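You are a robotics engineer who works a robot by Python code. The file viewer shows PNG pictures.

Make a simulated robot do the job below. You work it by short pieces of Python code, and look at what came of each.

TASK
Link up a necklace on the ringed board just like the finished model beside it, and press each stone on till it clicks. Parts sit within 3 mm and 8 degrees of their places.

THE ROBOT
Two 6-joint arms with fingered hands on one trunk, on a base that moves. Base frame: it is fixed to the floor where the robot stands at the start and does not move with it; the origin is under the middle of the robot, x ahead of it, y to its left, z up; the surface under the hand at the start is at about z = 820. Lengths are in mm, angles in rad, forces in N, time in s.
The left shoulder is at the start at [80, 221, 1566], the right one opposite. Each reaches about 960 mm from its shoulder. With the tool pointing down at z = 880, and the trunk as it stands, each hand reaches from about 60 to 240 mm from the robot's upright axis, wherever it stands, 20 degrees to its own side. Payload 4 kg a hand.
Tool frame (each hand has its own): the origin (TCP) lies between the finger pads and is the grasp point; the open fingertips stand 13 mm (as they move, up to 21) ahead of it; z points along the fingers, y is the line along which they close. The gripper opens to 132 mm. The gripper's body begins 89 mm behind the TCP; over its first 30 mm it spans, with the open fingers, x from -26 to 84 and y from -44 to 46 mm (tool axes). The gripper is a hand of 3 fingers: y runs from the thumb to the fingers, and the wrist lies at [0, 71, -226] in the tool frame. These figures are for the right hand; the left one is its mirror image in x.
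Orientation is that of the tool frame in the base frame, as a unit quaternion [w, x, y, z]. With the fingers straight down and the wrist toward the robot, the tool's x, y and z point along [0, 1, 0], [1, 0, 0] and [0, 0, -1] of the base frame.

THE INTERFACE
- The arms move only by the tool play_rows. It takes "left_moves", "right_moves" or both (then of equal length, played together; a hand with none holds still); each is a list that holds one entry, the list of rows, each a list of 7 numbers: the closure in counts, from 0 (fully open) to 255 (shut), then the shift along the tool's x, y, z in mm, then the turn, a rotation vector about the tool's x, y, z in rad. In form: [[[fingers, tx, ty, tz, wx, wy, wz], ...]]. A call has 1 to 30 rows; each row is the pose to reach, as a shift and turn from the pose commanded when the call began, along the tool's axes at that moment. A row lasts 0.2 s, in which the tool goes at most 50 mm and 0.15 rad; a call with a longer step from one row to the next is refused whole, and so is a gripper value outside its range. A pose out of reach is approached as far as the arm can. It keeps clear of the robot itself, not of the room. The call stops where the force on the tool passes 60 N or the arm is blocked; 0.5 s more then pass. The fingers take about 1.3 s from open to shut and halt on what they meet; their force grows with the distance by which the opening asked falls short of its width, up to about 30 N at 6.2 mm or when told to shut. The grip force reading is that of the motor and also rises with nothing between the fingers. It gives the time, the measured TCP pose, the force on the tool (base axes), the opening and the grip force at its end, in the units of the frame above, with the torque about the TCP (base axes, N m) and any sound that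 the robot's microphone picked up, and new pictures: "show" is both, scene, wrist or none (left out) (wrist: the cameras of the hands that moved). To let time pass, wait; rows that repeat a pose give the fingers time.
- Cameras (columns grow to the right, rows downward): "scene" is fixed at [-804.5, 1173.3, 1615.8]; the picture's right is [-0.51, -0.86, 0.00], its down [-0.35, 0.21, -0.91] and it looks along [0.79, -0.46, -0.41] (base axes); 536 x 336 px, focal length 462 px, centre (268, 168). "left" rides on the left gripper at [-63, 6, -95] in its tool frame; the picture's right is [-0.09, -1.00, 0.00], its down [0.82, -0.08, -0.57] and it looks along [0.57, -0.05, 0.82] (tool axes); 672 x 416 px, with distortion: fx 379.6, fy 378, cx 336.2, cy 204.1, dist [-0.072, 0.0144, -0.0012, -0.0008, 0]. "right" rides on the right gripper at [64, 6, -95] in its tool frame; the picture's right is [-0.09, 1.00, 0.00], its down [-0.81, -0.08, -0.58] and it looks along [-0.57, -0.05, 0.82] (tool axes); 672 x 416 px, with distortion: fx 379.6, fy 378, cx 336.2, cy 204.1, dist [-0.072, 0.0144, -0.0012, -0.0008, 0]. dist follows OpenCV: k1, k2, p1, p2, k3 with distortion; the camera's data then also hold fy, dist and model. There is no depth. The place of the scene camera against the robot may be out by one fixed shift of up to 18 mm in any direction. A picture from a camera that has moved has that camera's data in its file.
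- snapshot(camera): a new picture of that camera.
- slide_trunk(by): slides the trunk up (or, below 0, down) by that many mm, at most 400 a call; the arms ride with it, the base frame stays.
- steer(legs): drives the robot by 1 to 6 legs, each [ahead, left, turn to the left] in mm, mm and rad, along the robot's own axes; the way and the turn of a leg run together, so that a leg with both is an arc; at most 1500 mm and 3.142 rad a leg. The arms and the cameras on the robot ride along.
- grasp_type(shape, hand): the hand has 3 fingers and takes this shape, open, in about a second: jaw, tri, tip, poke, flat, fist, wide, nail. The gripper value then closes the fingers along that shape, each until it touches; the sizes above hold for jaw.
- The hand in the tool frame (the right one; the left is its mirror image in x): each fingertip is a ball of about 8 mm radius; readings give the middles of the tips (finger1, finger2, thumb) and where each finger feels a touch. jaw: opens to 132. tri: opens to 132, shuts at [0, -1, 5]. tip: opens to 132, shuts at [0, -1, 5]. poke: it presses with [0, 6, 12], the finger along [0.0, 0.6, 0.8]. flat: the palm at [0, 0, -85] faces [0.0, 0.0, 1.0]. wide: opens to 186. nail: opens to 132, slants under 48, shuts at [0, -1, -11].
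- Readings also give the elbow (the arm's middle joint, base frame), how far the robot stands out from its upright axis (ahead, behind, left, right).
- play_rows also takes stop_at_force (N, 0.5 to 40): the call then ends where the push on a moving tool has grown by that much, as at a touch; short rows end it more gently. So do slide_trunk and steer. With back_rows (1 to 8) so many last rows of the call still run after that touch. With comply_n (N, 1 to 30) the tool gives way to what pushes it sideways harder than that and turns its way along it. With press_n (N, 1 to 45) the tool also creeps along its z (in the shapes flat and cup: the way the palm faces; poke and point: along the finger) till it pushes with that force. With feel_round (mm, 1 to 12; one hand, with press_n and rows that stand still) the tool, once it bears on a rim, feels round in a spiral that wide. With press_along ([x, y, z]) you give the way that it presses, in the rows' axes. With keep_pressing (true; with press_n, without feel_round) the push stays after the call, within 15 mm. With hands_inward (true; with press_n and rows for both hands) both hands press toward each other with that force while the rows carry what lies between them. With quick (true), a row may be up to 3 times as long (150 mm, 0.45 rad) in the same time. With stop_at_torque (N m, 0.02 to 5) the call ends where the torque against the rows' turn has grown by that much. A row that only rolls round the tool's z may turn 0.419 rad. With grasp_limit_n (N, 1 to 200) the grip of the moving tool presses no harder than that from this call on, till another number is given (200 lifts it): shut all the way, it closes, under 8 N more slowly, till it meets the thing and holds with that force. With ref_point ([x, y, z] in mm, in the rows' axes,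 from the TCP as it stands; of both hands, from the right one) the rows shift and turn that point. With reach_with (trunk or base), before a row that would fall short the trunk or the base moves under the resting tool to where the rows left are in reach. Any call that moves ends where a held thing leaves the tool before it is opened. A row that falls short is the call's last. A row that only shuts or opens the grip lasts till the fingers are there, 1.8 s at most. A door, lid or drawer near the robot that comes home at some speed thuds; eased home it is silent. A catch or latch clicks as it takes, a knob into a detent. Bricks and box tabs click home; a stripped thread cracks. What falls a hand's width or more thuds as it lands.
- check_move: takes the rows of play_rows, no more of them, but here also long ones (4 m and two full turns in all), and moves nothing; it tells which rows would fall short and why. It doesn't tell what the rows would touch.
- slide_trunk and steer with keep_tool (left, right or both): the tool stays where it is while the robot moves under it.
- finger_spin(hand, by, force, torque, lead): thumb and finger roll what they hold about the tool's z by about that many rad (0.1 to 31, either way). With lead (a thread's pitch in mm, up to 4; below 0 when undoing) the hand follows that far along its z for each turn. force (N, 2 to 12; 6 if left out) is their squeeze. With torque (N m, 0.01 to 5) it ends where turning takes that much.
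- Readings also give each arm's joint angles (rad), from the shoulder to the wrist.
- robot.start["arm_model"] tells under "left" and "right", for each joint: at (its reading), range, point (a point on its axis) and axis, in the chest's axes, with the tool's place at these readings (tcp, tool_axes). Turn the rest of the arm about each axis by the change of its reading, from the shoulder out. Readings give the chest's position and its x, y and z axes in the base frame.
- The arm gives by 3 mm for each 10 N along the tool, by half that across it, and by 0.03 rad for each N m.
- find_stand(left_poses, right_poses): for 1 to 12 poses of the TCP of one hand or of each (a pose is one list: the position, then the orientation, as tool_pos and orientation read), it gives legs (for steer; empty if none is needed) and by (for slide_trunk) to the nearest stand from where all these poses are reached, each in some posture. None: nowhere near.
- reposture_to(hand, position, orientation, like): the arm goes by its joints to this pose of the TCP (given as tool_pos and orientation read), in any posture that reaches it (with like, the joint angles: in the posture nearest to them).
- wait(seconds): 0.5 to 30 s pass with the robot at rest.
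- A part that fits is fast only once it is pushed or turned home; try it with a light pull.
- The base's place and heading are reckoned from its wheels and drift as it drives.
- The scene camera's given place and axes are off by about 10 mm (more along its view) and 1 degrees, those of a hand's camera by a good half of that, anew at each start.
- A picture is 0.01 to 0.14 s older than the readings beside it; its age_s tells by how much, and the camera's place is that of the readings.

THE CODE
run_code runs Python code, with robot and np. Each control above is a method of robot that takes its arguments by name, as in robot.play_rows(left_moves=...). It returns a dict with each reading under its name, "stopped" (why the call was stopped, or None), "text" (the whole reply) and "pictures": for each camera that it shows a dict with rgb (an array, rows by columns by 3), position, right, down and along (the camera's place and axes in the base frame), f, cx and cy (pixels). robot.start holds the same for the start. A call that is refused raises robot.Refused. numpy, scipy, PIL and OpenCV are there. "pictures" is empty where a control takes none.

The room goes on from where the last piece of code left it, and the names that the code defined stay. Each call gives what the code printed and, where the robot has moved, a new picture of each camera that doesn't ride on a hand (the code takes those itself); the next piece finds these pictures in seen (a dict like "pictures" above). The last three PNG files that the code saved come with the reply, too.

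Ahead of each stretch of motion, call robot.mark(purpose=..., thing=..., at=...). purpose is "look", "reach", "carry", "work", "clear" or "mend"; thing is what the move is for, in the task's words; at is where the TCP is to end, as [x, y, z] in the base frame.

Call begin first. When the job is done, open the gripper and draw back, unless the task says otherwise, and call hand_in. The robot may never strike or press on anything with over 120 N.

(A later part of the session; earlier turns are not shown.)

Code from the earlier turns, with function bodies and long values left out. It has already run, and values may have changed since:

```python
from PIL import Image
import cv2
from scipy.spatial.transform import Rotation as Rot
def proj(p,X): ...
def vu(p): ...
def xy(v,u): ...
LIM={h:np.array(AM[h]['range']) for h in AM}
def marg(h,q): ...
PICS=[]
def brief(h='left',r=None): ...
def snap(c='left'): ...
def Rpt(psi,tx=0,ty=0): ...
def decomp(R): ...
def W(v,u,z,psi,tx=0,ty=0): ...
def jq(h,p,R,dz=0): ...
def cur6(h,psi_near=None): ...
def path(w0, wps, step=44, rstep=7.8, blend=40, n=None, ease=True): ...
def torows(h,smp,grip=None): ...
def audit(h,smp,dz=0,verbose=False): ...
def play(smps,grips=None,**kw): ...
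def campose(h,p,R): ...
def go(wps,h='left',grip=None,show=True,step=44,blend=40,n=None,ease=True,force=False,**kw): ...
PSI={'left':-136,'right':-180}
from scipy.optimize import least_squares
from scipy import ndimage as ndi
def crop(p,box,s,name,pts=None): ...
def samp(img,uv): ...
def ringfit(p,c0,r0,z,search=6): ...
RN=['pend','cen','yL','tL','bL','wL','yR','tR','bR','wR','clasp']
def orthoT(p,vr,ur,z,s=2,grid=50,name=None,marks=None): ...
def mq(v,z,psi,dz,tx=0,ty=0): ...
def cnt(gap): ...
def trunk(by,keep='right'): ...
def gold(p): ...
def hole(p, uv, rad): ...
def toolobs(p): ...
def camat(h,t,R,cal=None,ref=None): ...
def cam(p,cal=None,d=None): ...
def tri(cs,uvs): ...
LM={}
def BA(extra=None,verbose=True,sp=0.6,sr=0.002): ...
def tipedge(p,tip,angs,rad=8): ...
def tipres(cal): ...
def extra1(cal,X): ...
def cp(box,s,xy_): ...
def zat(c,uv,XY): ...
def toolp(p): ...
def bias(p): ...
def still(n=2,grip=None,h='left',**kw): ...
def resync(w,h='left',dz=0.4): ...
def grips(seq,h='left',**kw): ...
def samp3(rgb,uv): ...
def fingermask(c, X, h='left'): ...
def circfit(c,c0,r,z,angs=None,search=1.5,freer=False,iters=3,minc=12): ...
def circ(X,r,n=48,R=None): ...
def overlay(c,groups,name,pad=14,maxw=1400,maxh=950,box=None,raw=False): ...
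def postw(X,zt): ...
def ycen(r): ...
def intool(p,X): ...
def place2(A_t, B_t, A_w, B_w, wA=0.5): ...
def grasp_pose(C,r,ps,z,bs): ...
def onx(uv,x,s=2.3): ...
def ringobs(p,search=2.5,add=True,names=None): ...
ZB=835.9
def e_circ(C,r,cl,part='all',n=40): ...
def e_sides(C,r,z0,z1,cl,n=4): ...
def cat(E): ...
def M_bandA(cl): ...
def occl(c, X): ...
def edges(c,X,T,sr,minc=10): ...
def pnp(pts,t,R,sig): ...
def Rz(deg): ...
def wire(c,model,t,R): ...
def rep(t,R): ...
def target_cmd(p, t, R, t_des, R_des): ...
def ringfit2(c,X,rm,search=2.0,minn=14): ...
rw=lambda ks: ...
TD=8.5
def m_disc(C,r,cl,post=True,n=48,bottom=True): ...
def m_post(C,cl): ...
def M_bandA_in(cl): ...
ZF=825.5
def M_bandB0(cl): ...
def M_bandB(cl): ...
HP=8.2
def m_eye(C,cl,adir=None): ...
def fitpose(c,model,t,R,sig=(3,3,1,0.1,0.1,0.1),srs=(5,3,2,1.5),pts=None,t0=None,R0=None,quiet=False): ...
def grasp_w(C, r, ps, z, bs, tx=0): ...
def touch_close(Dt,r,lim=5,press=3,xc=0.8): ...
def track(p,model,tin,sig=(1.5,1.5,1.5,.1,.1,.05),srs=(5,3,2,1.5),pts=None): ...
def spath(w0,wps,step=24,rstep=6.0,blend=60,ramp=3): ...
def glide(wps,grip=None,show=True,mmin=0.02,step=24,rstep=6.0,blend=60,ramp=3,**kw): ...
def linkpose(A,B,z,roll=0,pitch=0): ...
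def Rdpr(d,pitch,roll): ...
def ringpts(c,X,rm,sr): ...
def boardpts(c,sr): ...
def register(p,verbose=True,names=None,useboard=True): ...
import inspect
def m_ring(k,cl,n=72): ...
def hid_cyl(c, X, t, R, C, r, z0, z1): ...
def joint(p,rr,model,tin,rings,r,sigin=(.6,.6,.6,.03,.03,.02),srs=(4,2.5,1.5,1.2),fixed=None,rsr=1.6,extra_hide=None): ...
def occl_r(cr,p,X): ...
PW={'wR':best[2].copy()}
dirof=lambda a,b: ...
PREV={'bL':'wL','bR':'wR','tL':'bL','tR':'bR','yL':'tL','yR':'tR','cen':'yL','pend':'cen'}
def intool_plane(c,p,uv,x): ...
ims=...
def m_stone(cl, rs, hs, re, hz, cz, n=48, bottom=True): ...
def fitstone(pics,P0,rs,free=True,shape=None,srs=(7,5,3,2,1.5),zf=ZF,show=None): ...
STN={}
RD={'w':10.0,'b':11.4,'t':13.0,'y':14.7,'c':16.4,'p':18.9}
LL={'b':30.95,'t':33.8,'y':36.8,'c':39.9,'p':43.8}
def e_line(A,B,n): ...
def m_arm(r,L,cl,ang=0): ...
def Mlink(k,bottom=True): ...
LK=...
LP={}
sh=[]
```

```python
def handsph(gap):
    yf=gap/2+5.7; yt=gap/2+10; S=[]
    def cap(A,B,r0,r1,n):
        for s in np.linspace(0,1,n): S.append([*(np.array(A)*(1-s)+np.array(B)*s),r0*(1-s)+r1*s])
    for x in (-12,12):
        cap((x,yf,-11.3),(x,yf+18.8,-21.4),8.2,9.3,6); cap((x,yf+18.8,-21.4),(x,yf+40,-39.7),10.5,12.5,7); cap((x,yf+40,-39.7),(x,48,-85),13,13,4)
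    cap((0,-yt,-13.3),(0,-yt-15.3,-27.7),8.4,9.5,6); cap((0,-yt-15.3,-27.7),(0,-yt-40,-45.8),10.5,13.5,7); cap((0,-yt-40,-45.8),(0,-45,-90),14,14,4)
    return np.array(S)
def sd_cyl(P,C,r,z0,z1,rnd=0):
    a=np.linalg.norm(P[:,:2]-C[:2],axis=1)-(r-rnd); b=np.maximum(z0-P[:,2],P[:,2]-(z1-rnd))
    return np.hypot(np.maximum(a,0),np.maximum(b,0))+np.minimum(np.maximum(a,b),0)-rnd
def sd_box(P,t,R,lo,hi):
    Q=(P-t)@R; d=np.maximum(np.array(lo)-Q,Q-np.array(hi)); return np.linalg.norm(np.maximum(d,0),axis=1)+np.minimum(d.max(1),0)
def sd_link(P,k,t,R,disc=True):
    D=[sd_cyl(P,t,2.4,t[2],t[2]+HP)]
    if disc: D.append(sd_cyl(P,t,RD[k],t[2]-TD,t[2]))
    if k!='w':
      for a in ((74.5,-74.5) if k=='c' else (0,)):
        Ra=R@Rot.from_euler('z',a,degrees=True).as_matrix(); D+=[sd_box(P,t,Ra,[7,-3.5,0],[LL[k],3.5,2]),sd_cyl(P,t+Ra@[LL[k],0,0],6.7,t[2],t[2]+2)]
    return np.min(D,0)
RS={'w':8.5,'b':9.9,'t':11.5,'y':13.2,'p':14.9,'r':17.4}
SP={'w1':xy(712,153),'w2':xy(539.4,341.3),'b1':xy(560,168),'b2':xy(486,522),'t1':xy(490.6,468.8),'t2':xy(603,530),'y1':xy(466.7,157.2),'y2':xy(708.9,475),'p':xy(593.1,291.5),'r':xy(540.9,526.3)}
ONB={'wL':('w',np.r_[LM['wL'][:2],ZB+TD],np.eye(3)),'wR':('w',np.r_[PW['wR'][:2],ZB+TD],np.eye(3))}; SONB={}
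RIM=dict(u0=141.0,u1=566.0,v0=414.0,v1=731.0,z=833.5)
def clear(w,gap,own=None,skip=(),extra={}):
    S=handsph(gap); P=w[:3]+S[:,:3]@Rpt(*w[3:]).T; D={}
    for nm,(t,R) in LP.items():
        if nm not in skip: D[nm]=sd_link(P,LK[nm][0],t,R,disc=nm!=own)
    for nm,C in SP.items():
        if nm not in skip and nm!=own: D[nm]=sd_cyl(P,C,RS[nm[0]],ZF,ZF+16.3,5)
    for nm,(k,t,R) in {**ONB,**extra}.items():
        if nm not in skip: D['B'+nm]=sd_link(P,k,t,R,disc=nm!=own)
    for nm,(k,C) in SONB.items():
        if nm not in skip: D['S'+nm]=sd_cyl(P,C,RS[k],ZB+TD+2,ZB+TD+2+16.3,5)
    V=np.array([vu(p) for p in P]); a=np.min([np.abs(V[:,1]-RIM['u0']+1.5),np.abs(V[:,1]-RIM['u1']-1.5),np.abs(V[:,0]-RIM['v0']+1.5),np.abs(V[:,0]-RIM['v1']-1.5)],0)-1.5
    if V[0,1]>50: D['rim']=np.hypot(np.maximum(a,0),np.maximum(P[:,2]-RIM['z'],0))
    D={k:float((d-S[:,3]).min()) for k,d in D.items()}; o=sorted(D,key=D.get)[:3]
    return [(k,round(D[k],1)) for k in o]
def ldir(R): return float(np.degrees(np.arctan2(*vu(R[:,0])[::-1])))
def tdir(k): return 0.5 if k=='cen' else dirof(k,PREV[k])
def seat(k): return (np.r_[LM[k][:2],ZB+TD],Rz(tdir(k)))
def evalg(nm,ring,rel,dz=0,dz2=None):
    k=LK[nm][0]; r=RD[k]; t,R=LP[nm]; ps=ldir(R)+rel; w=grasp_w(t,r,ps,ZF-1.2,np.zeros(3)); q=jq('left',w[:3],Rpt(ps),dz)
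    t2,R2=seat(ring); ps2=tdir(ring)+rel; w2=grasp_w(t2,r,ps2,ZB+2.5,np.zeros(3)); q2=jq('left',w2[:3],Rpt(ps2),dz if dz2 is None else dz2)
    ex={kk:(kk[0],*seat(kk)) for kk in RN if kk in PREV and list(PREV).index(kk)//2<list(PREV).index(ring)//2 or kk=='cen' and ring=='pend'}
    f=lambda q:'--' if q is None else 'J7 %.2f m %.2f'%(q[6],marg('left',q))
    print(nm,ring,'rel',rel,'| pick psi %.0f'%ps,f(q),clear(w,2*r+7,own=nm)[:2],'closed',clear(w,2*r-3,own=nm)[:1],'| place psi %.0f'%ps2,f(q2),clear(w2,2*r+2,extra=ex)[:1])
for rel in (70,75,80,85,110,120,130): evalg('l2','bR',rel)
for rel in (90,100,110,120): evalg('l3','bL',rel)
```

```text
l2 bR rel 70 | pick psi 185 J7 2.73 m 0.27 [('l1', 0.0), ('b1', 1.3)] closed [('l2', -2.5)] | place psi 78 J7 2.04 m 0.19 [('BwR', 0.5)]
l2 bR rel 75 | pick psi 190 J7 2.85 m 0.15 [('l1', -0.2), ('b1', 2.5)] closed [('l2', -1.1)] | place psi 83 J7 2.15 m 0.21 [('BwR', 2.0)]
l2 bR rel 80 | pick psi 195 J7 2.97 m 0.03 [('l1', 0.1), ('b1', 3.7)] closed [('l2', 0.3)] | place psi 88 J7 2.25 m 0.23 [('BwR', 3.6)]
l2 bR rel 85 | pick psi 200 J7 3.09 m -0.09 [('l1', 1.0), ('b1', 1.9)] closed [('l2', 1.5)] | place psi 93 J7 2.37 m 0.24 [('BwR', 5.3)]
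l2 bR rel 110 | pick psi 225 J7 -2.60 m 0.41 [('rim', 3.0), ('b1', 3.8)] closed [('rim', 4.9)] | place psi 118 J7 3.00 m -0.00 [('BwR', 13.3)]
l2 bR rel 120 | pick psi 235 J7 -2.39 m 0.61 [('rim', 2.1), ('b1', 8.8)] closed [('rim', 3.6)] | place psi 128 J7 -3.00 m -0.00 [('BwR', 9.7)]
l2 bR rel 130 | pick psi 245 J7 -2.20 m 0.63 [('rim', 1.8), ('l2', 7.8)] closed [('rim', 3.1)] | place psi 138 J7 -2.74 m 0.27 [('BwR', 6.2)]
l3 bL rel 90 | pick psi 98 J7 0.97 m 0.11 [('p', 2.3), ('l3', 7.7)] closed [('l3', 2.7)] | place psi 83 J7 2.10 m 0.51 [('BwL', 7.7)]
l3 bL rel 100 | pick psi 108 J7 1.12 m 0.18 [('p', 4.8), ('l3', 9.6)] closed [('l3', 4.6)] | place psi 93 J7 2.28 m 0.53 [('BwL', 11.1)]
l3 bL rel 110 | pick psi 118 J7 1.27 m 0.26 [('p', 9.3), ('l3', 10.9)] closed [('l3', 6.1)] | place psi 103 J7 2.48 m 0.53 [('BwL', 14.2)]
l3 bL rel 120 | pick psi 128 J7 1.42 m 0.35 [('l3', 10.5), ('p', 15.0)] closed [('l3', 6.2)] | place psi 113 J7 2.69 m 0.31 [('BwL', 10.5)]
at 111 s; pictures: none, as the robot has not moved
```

```python
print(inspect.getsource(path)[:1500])
def tilt_w(w,deg):
    sh=xy(200,20); d=w[:2]-sh; d/=np.linalg.norm(d); ax=np.array([d[1],-d[0],0])   # fingers lean away from the shoulder
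    R=Rot.from_rotvec(ax*np.radians(deg)).as_matrix()@Rpt(*w[3:]); ps,tx,ty=decomp(R); ps+=360*np.round((w[3]-ps)/360); return np.r_[w[:3],ps,tx,ty]
def relieve(s,mmin=0.10,dz=0):
    need=np.zeros(len(s))
    for i,w in enumerate(s):
        for deg in range(0,32,2):
            ww=tilt_w(w,deg); q=jq('left',ww[:3],Rpt(*ww[3:]),dz)
            if q is not None and q[5]-LIM['left'][5,0]>=mmin: need[i]=deg; break
    need[0]=need[-1]=0
    if need.max()==0: return s
    i0,i1=np.nonzero(need)[0][[0,-1]]; n=len(s); a=max(-1,i0-6); b_=min(n-1,i1+6); i=np.arange(n); m=np.argmax(ndi.gaussian_filter1d(need,1.5))
    prof=np.where(i<=m,np.sin(0.5*np.pi*np.clip((i-a)/max(m-a,1),0,1))**1.5,np.sin(0.5*np.pi*np.clip((b_-i)/max(b_-m,1),0,1))**1.5)
    k=np.max(need[need>0]/np.maximum(prof[need>0],0.5)); print('   tilt up to %.0f deg'%k)
    return np.array([tilt_w(w,k*p_) for w,p_ in zip(s,prof)])
def steps(s,w0):
    ss=np.vstack([w0,s]); d=np.linalg.norm(np.diff(ss[:,:3],axis=0),axis=1); Rs=[Rpt(*w[3:]) for w in ss]
    a=np.array([np.linalg.norm(Rot.from_matrix(A.T@B).as_rotvec()) for A,B in zip(Rs,Rs[1:])]); return d,a
def plan(wps,step,rstep,blend=50,ramp=3,gap=None,own=None,verbose=False,dz=0):
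    w0=cur6('left',PSI['left']); s=relieve(spath(w0,wps,step,rstep,blend,ramp),dz=dz); m=audit('left',s,dz=dz,verbose=verbose); d,a=steps(s,w0)
    print('   rows',len(s),'margin %.2f'%m,'max step %.0f mm %.3f rad'%(d.max(),a.max()))
    if gap is not None:
        cl=[clear(w,gap,own=own)[0] for w in s]; i=int(np.argmin([c_[1] for c_ in cl])); print('   least clearance',cl[i],'at row',i)
        zs=[w[2] for w in s if -330<vu(w)[1]<-20]; print('   over the model z>=',np.round(min(zs),0) if zs else None)
    return s,m,(d.max()>49.5 or a.max()>0.149)
print(LIM['left'].round(2))
t_,R_=LP['l3']; psg=ldir(R_)+100
wg=grasp_w(t_,RD['b'],psg,837,np.array([0,-1.2,-0.8])); w0=cur6('left',PSI['left']); print(w0,wg)
up=w0.copy(); up[2]=885; up[4:]=0; up[3]+=4; over=wg.copy(); over[2]=880
s,m,qk=plan([up,over,wg],step=60,rstep=16,blend=30,gap=30,own='l3',verbose=True)
```

```text
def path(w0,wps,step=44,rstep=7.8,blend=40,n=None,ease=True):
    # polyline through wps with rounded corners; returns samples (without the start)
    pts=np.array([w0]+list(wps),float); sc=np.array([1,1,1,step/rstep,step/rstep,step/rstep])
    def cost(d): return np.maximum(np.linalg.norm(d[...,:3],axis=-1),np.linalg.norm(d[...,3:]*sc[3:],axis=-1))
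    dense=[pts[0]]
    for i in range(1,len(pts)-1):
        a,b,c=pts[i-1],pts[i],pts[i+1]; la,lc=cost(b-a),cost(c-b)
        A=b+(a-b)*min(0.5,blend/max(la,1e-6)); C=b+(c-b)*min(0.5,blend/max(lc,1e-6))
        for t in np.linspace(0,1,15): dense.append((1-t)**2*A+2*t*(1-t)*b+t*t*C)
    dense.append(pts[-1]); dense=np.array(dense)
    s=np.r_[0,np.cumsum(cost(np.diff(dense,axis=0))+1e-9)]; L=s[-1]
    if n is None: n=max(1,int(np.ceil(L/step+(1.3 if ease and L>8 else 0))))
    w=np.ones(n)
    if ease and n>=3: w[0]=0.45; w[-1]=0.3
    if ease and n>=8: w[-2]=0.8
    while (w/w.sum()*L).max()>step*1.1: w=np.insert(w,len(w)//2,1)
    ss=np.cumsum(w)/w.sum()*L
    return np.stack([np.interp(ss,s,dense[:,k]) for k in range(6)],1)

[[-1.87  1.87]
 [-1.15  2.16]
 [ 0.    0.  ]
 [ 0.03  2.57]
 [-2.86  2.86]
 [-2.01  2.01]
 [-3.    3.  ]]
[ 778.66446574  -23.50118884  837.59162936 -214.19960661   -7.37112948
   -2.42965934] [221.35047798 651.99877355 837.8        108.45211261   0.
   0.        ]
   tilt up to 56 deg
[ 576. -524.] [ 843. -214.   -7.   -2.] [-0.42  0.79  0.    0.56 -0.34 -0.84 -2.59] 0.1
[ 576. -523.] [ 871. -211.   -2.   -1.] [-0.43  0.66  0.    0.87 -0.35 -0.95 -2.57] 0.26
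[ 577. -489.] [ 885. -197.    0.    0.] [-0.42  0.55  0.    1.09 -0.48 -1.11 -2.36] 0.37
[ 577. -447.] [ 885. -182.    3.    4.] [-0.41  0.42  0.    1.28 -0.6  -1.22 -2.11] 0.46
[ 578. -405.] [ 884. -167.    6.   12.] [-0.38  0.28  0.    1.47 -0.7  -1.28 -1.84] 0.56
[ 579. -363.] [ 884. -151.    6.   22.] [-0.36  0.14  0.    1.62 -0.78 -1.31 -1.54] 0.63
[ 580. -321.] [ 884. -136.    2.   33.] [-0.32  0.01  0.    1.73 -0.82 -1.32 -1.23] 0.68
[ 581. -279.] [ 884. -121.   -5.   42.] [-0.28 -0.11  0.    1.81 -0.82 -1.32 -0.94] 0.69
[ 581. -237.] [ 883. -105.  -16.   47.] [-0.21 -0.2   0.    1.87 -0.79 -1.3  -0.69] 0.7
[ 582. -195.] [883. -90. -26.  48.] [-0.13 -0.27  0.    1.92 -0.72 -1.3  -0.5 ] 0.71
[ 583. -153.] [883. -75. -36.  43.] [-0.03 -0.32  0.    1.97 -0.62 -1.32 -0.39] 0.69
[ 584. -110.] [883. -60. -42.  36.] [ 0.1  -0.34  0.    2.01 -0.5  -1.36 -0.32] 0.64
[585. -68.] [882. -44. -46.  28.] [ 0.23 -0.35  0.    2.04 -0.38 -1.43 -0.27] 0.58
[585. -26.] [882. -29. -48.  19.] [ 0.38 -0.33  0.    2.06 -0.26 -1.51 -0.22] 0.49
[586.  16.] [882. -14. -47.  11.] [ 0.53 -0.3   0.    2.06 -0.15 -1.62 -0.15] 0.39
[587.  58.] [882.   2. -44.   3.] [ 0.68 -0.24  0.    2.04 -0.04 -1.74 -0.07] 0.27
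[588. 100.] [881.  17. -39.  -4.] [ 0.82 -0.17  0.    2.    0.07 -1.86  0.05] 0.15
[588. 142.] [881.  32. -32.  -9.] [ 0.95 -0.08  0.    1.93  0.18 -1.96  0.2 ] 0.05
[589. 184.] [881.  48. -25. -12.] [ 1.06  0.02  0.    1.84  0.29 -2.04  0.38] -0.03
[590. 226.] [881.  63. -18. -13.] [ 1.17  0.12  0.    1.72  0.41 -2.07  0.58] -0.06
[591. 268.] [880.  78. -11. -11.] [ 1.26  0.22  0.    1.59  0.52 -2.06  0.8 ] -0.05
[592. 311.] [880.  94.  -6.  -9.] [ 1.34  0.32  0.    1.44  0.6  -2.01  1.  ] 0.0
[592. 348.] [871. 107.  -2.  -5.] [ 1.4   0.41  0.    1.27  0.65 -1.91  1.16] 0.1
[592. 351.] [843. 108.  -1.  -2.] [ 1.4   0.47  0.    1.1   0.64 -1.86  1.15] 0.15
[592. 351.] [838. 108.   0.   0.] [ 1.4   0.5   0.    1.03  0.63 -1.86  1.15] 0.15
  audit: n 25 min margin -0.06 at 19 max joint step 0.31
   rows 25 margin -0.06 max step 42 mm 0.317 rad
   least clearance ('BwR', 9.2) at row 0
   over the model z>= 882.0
at 111 s; pictures: none, as the robot has not moved
```

```python
def relieve(s,mmin=0.07,dz=0):
    need=np.zeros(len(s))
    for i,w in enumerate(s):
        for deg in range(0,40,1):
            ww=tilt_w(w,deg); q=jq('left',ww[:3],Rpt(*ww[3:]),dz)
            if q is not None and q[5]-LIM['left'][5,0]>=mmin: need[i]=deg; break
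    need[0]=need[-1]=0
    if need.max()==0: return s
    prof=ndi.gaussian_filter1d(ndi.maximum_filter1d(need,5),1.2,mode='nearest'); n=len(s); i=np.arange(n)
    prof=np.maximum(prof*np.clip(np.minimum(i,n-2-i)/3,0,1),need); print('   tilt up to %.0f deg'%prof.max())
    return np.array([tilt_w(w,p_) for w,p_ in zip(s,prof)])
up[2]=890; over[2]=878
mid=W(585,60,892,45)
s,m,qk=plan([up,mid,over,wg],step=55,rstep=16,blend=35,gap=30,own='l3',verbose=True)
print(robot.check_move(left_moves=[torows('left',s,cnt(30))])['text'])
```

```text
tilt up to 37 deg
[ 576. -524.] [ 843. -214.   -7.   -2.] [-0.42  0.8   0.    0.55 -0.34 -0.83 -2.59] 0.1
[ 576. -524.] [ 869. -212.   -3.   -1.] [-0.43  0.68  0.    0.84 -0.34 -0.94 -2.58] 0.24
[ 576. -498.] [ 890. -199.    0.    0.] [-0.43  0.57  0.    1.07 -0.47 -1.1  -2.37] 0.36
[ 577. -462.] [ 890. -183.    0.    0.] [-0.42  0.52  0.    1.16 -0.58 -1.26 -2.15] 0.41
[ 578. -427.] [ 890. -167.    1.    1.] [-0.4   0.46  0.    1.25 -0.65 -1.42 -1.94] 0.45
[ 578. -391.] [ 890. -152.    1.    5.] [-0.37  0.39  0.    1.36 -0.7  -1.55 -1.73] 0.46
[ 579. -355.] [ 891. -136.    0.   12.] [-0.34  0.29  0.    1.5  -0.73 -1.64 -1.5 ] 0.37
[ 579. -319.] [ 891. -121.   -4.   20.] [-0.3   0.18  0.    1.64 -0.71 -1.69 -1.25] 0.31
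[ 580. -283.] [ 891. -105.  -11.   25.] [-0.24  0.09  0.    1.74 -0.66 -1.74 -1.01] 0.27
[ 580. -248.] [891. -89. -19.  26.] [-0.17  0.01  0.    1.83 -0.57 -1.78 -0.8 ] 0.22
[ 581. -212.] [891. -74. -25.  23.] [-0.08 -0.04  0.    1.89 -0.47 -1.83 -0.62] 0.18
[ 581. -176.] [891. -58. -31.  18.] [ 0.02 -0.08  0.    1.94 -0.35 -1.87 -0.45] 0.14
[ 582. -140.] [891. -42. -35.  12.] [ 0.13 -0.11  0.    1.98 -0.23 -1.9  -0.3 ] 0.11
[ 582. -104.] [891. -27. -37.   6.] [ 0.25 -0.14  0.    2.01 -0.1  -1.92 -0.15] 0.09
[583. -69.] [892. -11. -37.  -1.] [ 0.38 -0.16  0.    2.03  0.02 -1.93 -0.  ] 0.08
[584. -33.] [892.   4. -36.  -8.] [ 0.51 -0.17  0.    2.04  0.15 -1.92  0.14] 0.09
[584.   3.] [892.  20. -34. -14.] [ 0.64 -0.18  0.    2.05  0.26 -1.9   0.27] 0.11
[585.  39.] [892.  36. -31. -20.] [ 0.77 -0.19  0.    2.04  0.38 -1.87  0.41] 0.14
[586.  87.] [891.  51. -27. -23.] [ 0.91 -0.17  0.    2.01  0.46 -1.85  0.53] 0.16
[587. 141.] [888.  63. -24. -24.] [ 1.04 -0.12  0.    1.96  0.5  -1.85  0.61] 0.16
[588. 194.] [886.  74. -20. -24.] [ 1.16 -0.05  0.    1.88  0.54 -1.84  0.71] 0.17
[590. 248.] [883.  86. -16. -23.] [ 1.26  0.04  0.    1.78  0.59 -1.83  0.81] 0.18
[591. 302.] [880.  98.  -8. -15.] [ 1.34  0.23  0.    1.56  0.63 -1.91  1.02] 0.1
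[592. 348.] [869. 108.  -2.  -6.] [ 1.4   0.4   0.    1.28  0.65 -1.9   1.16] 0.11
[592. 351.] [843. 108.   0.   0.] [ 1.4   0.5   0.    1.05  0.64 -1.87  1.16] 0.14
[592. 351.] [838. 108.   0.   0.] [ 1.4   0.5   0.    1.03  0.63 -1.86  1.15] 0.15
  audit: n 26 min margin 0.08 at 14 max joint step 0.29
   rows 26 margin 0.08 max step 54 mm 0.306 rad
   least clearance ('BwR', 9.0) at row 0
   over the model z>= 891.0
every row is in reach
left fingertips at the last pose, as now bent (base frame): [[209.0, 671.0, 846.0], [197.0, 651.0, 846.0], [242.0, 638.0, 848.0]]
at 111 s; pictures: scene
```

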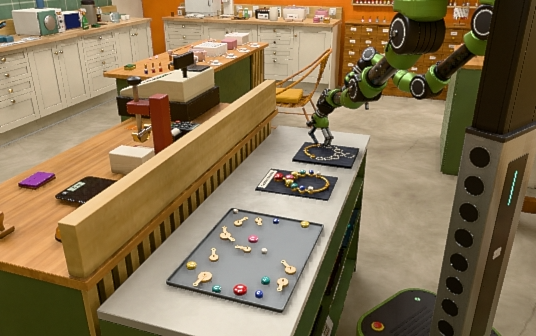

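```python
def run(s,qk,grip=None,**kw):
    assert len(s)<=30
    if qk: kw['quick']=True
    r=play({'left':s},{'left':grip} if grip is not None else None,**kw); PSI['left']=s[-1][3]; brief(); return r
def mark(purpose,thing,w): robot.mark(purpose=purpose,thing=thing,at=[float(x) for x in w[:3]])
wg[2]=846; over[2]=886
s,m,qk=plan([up,mid,over,wg],step=55,rstep=15,blend=35,ramp=4,gap=30,own='l3')
mark('reach','link for a blue stone',np.r_[wg[:2],824.5])
run(s,qk,grip=cnt(30),grasp_limit_n=20)
a=snap('left'); c=cam(a); t_,R_=fitpose(c,Mlink('b'),*LP['l3'],sig=(3,3,.7,.003,.003,.05),srs=(8,5,3,2,1.5)); rep(t_,R_); print(intool(a,t_),bias(a))
overlay(c,[wire(c,Mlink('b'),t_,R_)],'o1.png',box=(150,60,520,400))
```

```text
tilt up to 37 deg
   rows 28 margin 0.08 max step 54 mm 0.290 rad
   least clearance ('BwR', 7.9) at row 0
   over the model z>= 891.0
left t=116.7 pos [220.5 650.9 844. ] vu [590.9 350.8] psi 108.7 zax [ 0.007 -0.005 -1.   ] F [0.7, 0.2, -0.2] gap 30.4 gf 0.1 stopped None
   fit: n 75/144 med 0.33 px sd [0.105 0.196 0.354 0.003 0.003 0.005]
   pose vu [592.07 349.05] z 833.23 dir 14.16 pitch(up+) 0.0 roll(left up+) 0.0
[-1.45845698 -1.87390658 10.71188033] (array([-1.24384404, -1.97877758, -2.07262288]), array([0.28506674, 0.43406684, 0.00521718]))
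o1.png box (150, 60, 520, 400) scale 2
at 117 s; pictures: scene, o1.png
```

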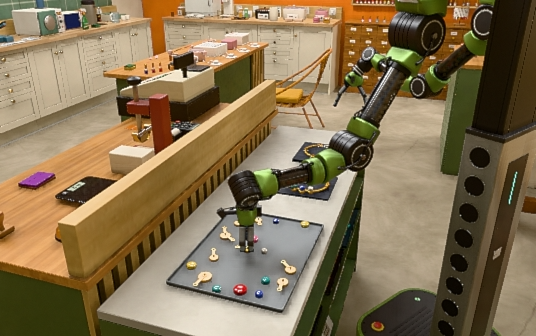

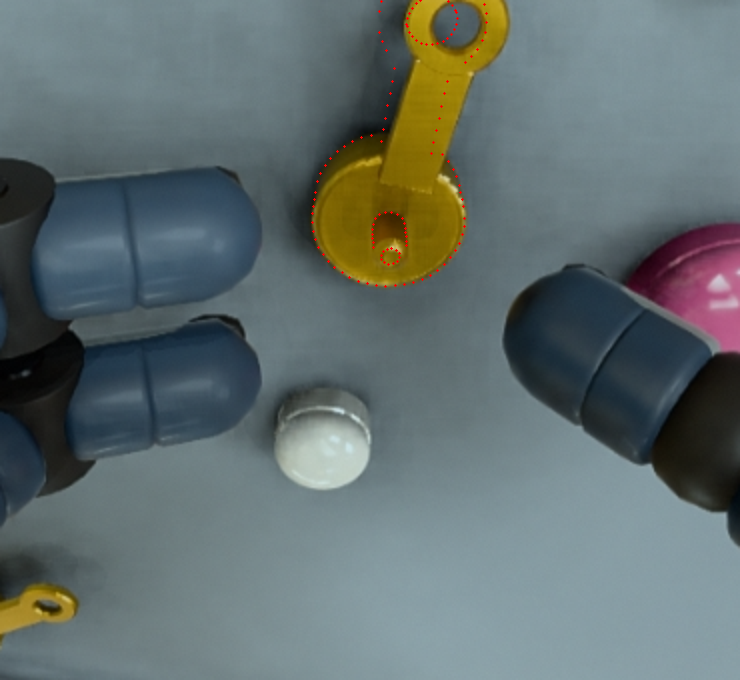

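```python
def score(c,M,t,R,tol=0.7):
    X,T=M(R.T@(c['position']-t)); q,nv,g=edges(c,t+X@R.T,T@R.T,1.5,14); e=((proj(c,t+X@R.T)-q)*nv).sum(1); return float((g*np.exp(-0.5*(e/tol)**2)).sum())
def fitm(c,M,t,R,sig,n=14,spread=None,srs=(5,3,2,1.5),seed=0):
    rg=np.random.default_rng(seed); sp=np.array(sig if spread is None else spread,float); best=None
    for i in range(n):
        d=rg.normal(size=6)*sp*(0.6 if i else 0)
        if best is not None and i>=n*0.6: t1,R1=best[1]+d[:3]*.5,Rot.from_rotvec(d[3:]*.5).as_matrix()@best[2]
        else: t1,R1=t+d[:3],Rot.from_rotvec(d[3:]).as_matrix()@R
        try: t1,R1=fitpose(c,M,t1,R1,sig=sig,srs=srs,t0=t,R0=R,quiet=True)
        except Exception as e: continue
        sc=score(c,M,t1,R1)
        if best is None or sc>best[0]: best=(sc,t1,R1)
    print('   score %.0f of %d'%(best[0],len(M(best[2].T@(c['position']-best[1]))[0])),end=''); rep(*best[1:]); return best[1],best[2]
t_,R_=fitm(c,Mlink('b'),*LP['l3'],sig=(3,3,.7,.003,.003,.08)); print(intool(a,t_))
overlay(c,[wire(c,Mlink('b'),t_,R_)],'o1.png')
```

```text
score 102 of 144   pose vu [592.26 349.06] z 833.43 dir 8.85 pitch(up+) -0.0 roll(left up+) 0.0
[-1.63981939 -1.9198441  10.50920995]
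o1.png box (292, 29, 418, 216) scale 5
at 117 s; pictures: o1.png
```

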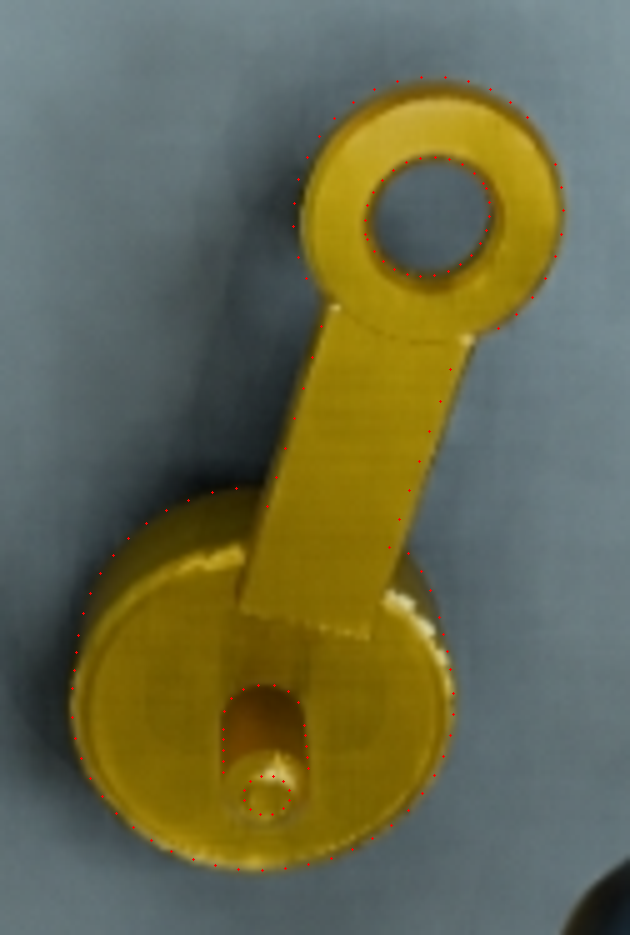

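```python
RE=6.55
def m_arm(r,L,cl,ang=0):
    Rr=Rot.from_euler('z',ang,degrees=True).as_matrix(); c=Rr.T@cl; E=[]
    for s in (-1,1):
        near=s*c[1]>3.7
        E.append(e_line([r+2,s*3.7,0.2 if near else 1.8],[L-7,s*3.7,0.2 if near else 1.8],7))
    E+=m_eye(np.array([L,0.]),c,np.array([-1.,0]))
    return [(X@Rr.T,T@Rr.T) for X,T in E]
t_,R_=fitm(c,Mlink('b'),t_,R_,sig=(1,1,.7,.003,.003,.03),n=6); Dt=intool(a,t_); print(Dt)
touch_close(Dt,RD['b'])
a2=snap('left'); tp,tR=toolp(a2); c2=cam(a2)
t2_,R2_=fitm(c2,Mlink('b'),tp+tR@[0.3,1.2,-9.6],R_,sig=(1.5,1.5,1,.06,.06,.08)); tin=(intool(a2,t2_),tR.T@R2_); print(tin[0])
overlay(c2,[wire(c2,Mlink('b'),t2_,R2_)],'o1.png',pad=40,raw=True)
```

```text
score 112 of 144   pose vu [592.16 348.99] z 833.29 dir 8.32 pitch(up+) -0.0 roll(left up+) 0.0
[-1.52877072 -1.95379942 10.64905033]
left t=118.9 pos [224.3 651.6 822.7] vu [594.3 348.9] psi 108.7 zax [ 0.008 -0.002 -1.   ] F [-0.4, 0.1, -0.2] gap 30.4 gf 0.1 stopped stopped in row 7 (left hand): the force on the tool changed by as much as was asked; the commanded pose now lies on the row's line, as far along as the tool got
   >> left_touch: [-, -, [1.3, -23.6, -0.9]]
left t=120.7 pos [224.6 651.8 822.6] vu [594.6 348.9] psi 108.7 zax [ 0.005 -0.001 -1.   ] F [1.2, 0.4, 2.7] gap 14.6 gf 5.7 stopped None
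   >> left_touch: [[-6.2, 8.0, -5.9], [8.2, 10.7, -5.6], [1.3, -9.8, -8.8]]
[[-11.9, 14.7, -11.2], [12.0, 16.9, -11.2], [0.3, -15.9, -12.2]]
   score 91 of 145   pose vu [590.95 349.08] z 832.50 dir 11.41 pitch(up+) -0.3 roll(left up+) -0.7
[  2.50933003   0.40742615 -10.17069711]
o1.png box (251, 46, 437, 297) scale 3
at 121 s; pictures: scene, o1.png
```

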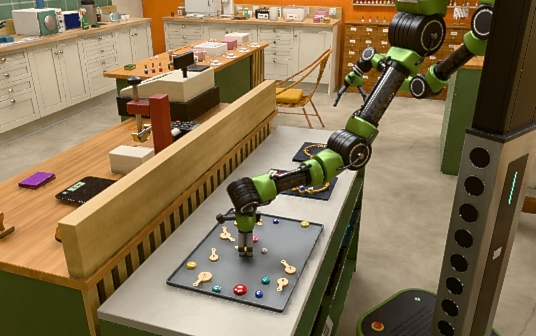

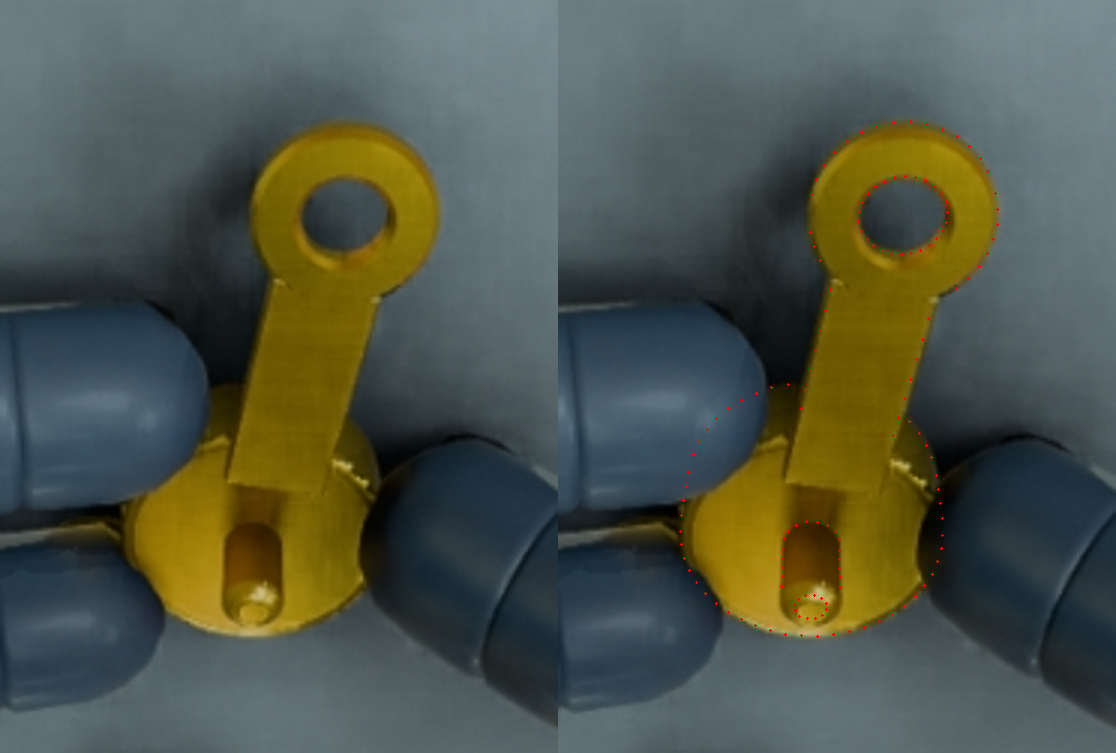

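```python
def place_w(tin,t_des,R_des,bs=np.zeros(3),psi_near=None):
    Rt=R_des@tin[1].T; p=t_des-Rt@tin[0]-bs; ps,tx,ty=decomp(Rt); pn=PSI['left'] if psi_near is None else psi_near
    return np.r_[p,ps+360*np.round((pn-ps)/360),tx,ty]
def lift(dz=(3,9,16,22,25)):
    w=cur6('left',PSI['left']); s=np.array([w]*len(dz)); s[:,2]+=dz; play({'left':s}); brief()
def inhand(k,tin,n=10,sig=(1,1,1,.06,.06,.05),name='o1.png'):
    p=snap('left'); tp,tR=toolp(p); c=cam(p); t,R=fitm(c,Mlink(k),tp+tR@tin[0],tR@tin[1],sig=sig,n=n); o=(intool(p,t),tR.T@R)
    print('   in tool',o[0].round(2),'turn vs before',np.degrees(Rot.from_matrix(o[1]@tin[1].T).as_rotvec()).round(1))
    if name: overlay(c,[wire(c,Mlink(k),t,R)],name,pad=30,raw=True,maxh=600)
    return p,o
mark('carry','link for a blue stone, eye onto the right white post',np.r_[LM['bR'][:2],837])
lift(); a3,tin=inhand('b',tin)
```

```text
left t=122.7 pos [224.7 651.3 847. ] vu [594.4 348.4] psi 108.7 zax [ 0.005 -0.001 -1.   ] F [-0.7, 0.4, -0.7] gap 14.0 gf 5.2 stopped None
   >> left_touch: [[-7.3, 7.7, -6.1], [8.3, 11.5, -6.8], [0.3, -9.3, -9.8]]
   score 88 of 147   pose vu [590.98 348.26] z 856.92 dir 12.97 pitch(up+) 0.8 roll(left up+) -2.3
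   in tool [ 2.39  0.74 -9.9 ] turn vs before [ 1.7 -1.  -1.6]
o1.png box (260, 55, 421, 286) scale 2
at 123 s; pictures: scene, o1.png
```

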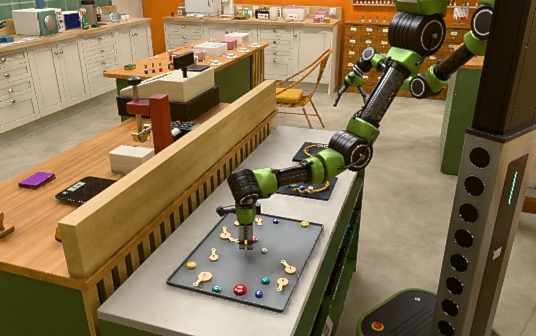

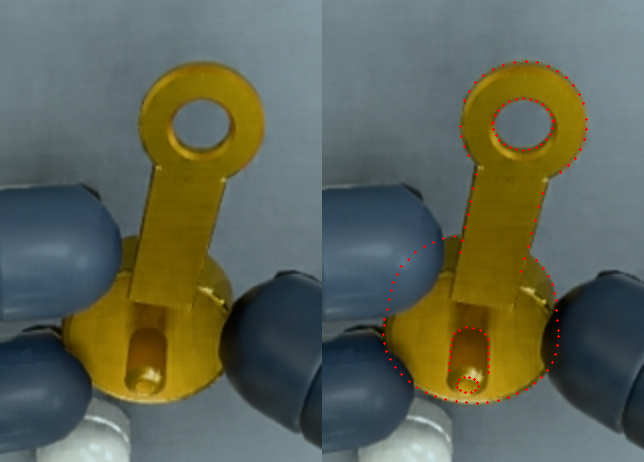

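```python
def hoverpose(ring,ztop,post=None):
    P=post if post is not None else ONB[PREV[ring]][1]; d=vu(P)-vu(LM[ring]); return np.r_[LM[ring][:2],ztop],Rz(np.degrees(np.arctan2(d[1],d[0])))
wh=place_w(tin,*hoverpose('bR',858.5),bs=np.array([-0.6,0,-0.9]),psi_near=105); print(wh,vu(wh))
w0=cur6('left',PSI['left']); A=w0.copy(); A[:2]+=xy(0,-40); A[2]=876; B=wh.copy(); B[2]=874; B[:2]+=xy(0,6)
s,m,qk=plan([A,B,wh],step=35,rstep=6,blend=30,ramp=4,gap=16,own='l3')
LP.pop('l3'); print([clear(w,16)[0] for w in s[:4]],[clear(w,16)[0] for w in s[-5:]])
if len(s)<=30 and m>0.03:
    run(s,qk); a4,tin=inhand('b',tin)
```

```text
[ 7.61085011e+02 -4.41871031e+01  8.49461947e+02  1.03568086e+02
 -2.03156285e+00  5.02045070e-01] [ 549.22841811 -528.72586355]
   tilt up to 3 deg
   rows 30 margin 0.08 max step 35 mm 0.021 rad
   least clearance ('BwR', 12.1) at row 29
   over the model z>= 875.0
[('p', 25.8), ('p', 24.7), ('p', 31.2), ('p', 36.9)] [('BwR', 40.8), ('BwR', 29.9), ('BwR', 21.8), ('BwR', 13.8), ('BwR', 12.1)]
left t=129.1 pos [760.7 -45.9 849. ] vu [ 547.8 -529.8] psi 103.9 zax [-0.031  0.011 -0.999] F [0.1, -0.1, -0.9] gap 13.5 gf 5.3 stopped None
   >> left_touch: [[-8.0, 7.9, -6.7], [7.0, 10.8, -5.2], [1.4, -9.9, -8.1]]
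   score 84 of 145   pose vu [ 545.7  -530.96] z 858.57 dir 7.58 pitch(up+) -2.3 roll(left up+) -0.9
   in tool [ 1.81  0.39 -9.52] turn vs before [0.4 2.4 0.6]
o1.png box (261, 50, 424, 284) scale 2
at 129 s; pictures: scene, o1.png
```

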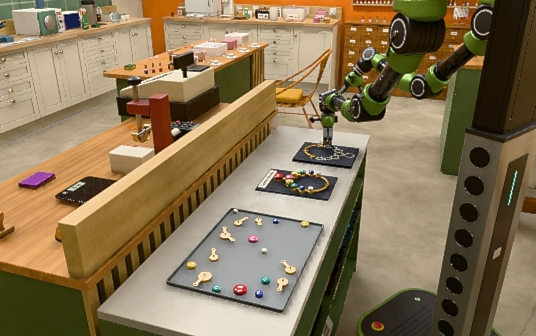

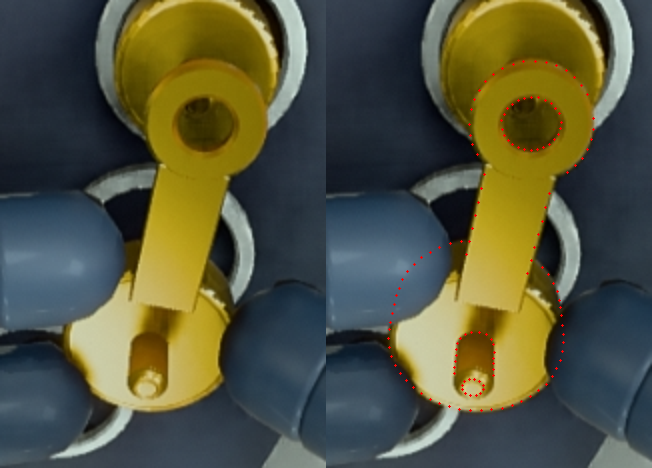

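```python
def hide_link(c,X,t,R,k):
    o=R.T@(c['position']-t); Xl=(X-t)@R; hid=hid_cyl(c,X,t,R,[0,0],RD[k]+0.5,-TD,0)|hid_cyl(c,X,t,R,[0,0],2.9,0,HP)
    if k=='w': return hid
    s=(1-o[2])/(Xl[:,2]-o[2]); Q=o+(Xl-o)*s[:,None]
    for a in ((74.5,-74.5) if k=='c' else (0,)):
        d=np.array([np.cos(np.radians(a)),np.sin(np.radians(a)),0]); n=np.array([-d[1],d[0],0]); e=np.linalg.norm((Q-d*LL[k])[:,:2],axis=1)
        hid|=(s<0.99)&(((Q@d>6)&(Q@d<LL[k]-3)&(np.abs(Q@n)<4.5))|((e<7.3)&(e>2.5)))
    return hid
def hide_board(c,X):
    hid=np.zeros(len(X),bool)
    for nm,(k,t,R) in ONB.items():
        hid|=hide_link(c,X,t,R,k)
    for nm,(k,C) in SONB.items(): hid|=hid_cyl(c,X,np.r_[C[:2],ZB+TD+2],np.eye(3),[0,0],RS[k]+.3,0,13)
    return hid
def visrings(c): return [k for k in RN if np.all(np.abs(proj(c,LM[k])-[336,208])<[380,260])]
def coarse(p,hide=None,n=25,sp=1.6):
    # multi-start registration of a left picture on the ring edges
    t0,R0=toolobs(p); p['tool']=(0.6*t0+0.4*(p['cmd'][0]+[-0.5,0,-0.8]),R0); p['d']=np.zeros(6); c=cam(p); ks=visrings(c); XW,TW=cat([m_ring(k,c['position']) for k in ks])
    rg=np.random.default_rng(1); best=None; sig=np.array([1.2]*3+[.002]*3)
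    for i in range(n):
        d=np.r_[rg.normal(size=3)*sp*[1,1,.6]*(i>0),0,0,0]
        for sr in (4,2.5,1.5):
            p['d']=d; c=cam(p); q,nv,g=edges(c,XW,TW,sr,14); g&=~hide_board(c,XW)
            if hide: g&=~hide(c,XW,p)
            fs=max(.7,sr/3)
            def f(d):
                e=((proj(cam(p,None,d),XW[g])-q[g])*nv[g]).sum(1); return np.r_[d/sig,np.sign(e)*fs*np.sqrt(np.log1p((e/fs)**2))/1.2]
            s=least_squares(f,d,x_scale=sig,max_nfev=8); d=s.x
        e=((proj(cam(p,None,d),XW[g])-q[g])*nv[g]).sum(1); sc=np.exp(-0.5*(e/.7)**2).sum()-0.5*((d/sig)**2).sum()
        if best is None or sc>best[0]: best=(sc,d,g.sum())
    p['tool']=(p['tool'][0]+best[1][:3],Rot.from_rotvec(best[1][3:]).as_matrix()@R0); p['d']=np.zeros(6); print('   coarse score %.0f of %d'%(best[0],best[2]),'d',best[1][:3].round(2),ks); return ks
def measure(p,k,ring,tin,useright=True,box=None,posts=None):
    hide=lambda c,X,p_:hide_link(c,X,toolp(p_)[0]+toolp(p_)[1]@tin[0],toolp(p_)[1]@tin[1],k)
    ks=coarse(p,hide,n=14); rr=None
    if useright: rr=snap('right'); register(rr,useboard=False,verbose=False)
    t,R,o=joint(p,rr,Mlink(k),tin,ks,RD[k],sigin=(.4,.4,.4,.02,.02,.015),srs=(2,1.5,1.2),extra_hide=lambda c,X,t,R:hide_link(c,X,t,R,k)|hide_board(c,X))
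    bot=t+R@[0,0,-TD]; print('   disc bottom - ring',vu(bot-LM[ring]).round(2),'height %.2f'%(bot[2]-ZB),'bias',bias(p)[0].round(2)); c=cam(p); G=[wire(c,Mlink(k),t,R),rw(ks)]; GP=[]
    for a,pk in (zip((74.5,-74.5),('yL','yR')) if k=='c' else [(0,PREV[ring])]):
        E=t+R@Rot.from_euler('z',a,degrees=True).as_matrix()@[LL[k],0,0]; kk,P,_=ONB[pk]
        print('   eye - post',pk,vu(E-P).round(2),'eye underside over tip %.2f'%(E[2]-P[2]-HP)); GP+=[P+cat(m_disc([0,0],RD[kk],c['position']-P,bottom=False))[0]]
    G.append(np.vstack(GP)); al=proj(c,np.vstack([G[0],G[2]])); box=box or (max(0,int(al[:,0].min())-25),max(0,int(al[:,1].min())-15),min(672,int(al[:,0].max())+25),min(416,int(al[:,1].max())+15))
    overlay(c,G,'o1.png',box=box,raw=True,maxw=1500)
    if useright:
        cr=cam(rr); uv=proj(cr,t+R@[12,0,0]).astype(int); overlay(cr,[wire(cr,Mlink(k),t,R),rw([ring])],'o2.png',box=(uv[0]-42,uv[1]-32,uv[0]+42,uv[1]+32),raw=True)
    return t,R,o
t_,R_,tin=measure(a4,'b','bR',tin)
```

```text
coarse score 87 of 116 d [-1.79 -0.01 -0.91] ['pend', 'cen', 'yL', 'yR', 'tR', 'bR', 'wR']
   joint: inliers [(93, 106), (105, 116), (16, 19), (9, 22)] d [0.01 0.03 0.02] din [-0.09  0.01 -0.12] [-0.  -0.1 -0. ] sd [0.06 0.09 0.21 0.15 0.07 0.2 ]
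   pose vu [ 545.06 -528.88] z 857.66 dir 7.57 pitch(up+) -2.3 roll(left up+) -0.8
   disc bottom - ring [-1.7  -0.54] height 13.27 bias [-2.07 -1.55 -1.46]
   eye - post wR [-0.29 -0.36] eye underside over tip 3.82
o1.png box (266, 30, 427, 269) scale 3
o2.png box (np.int64(215), np.int64(186), np.int64(299), np.int64(250)) scale 8
at 129 s; pictures: o1.png, o2.png
```

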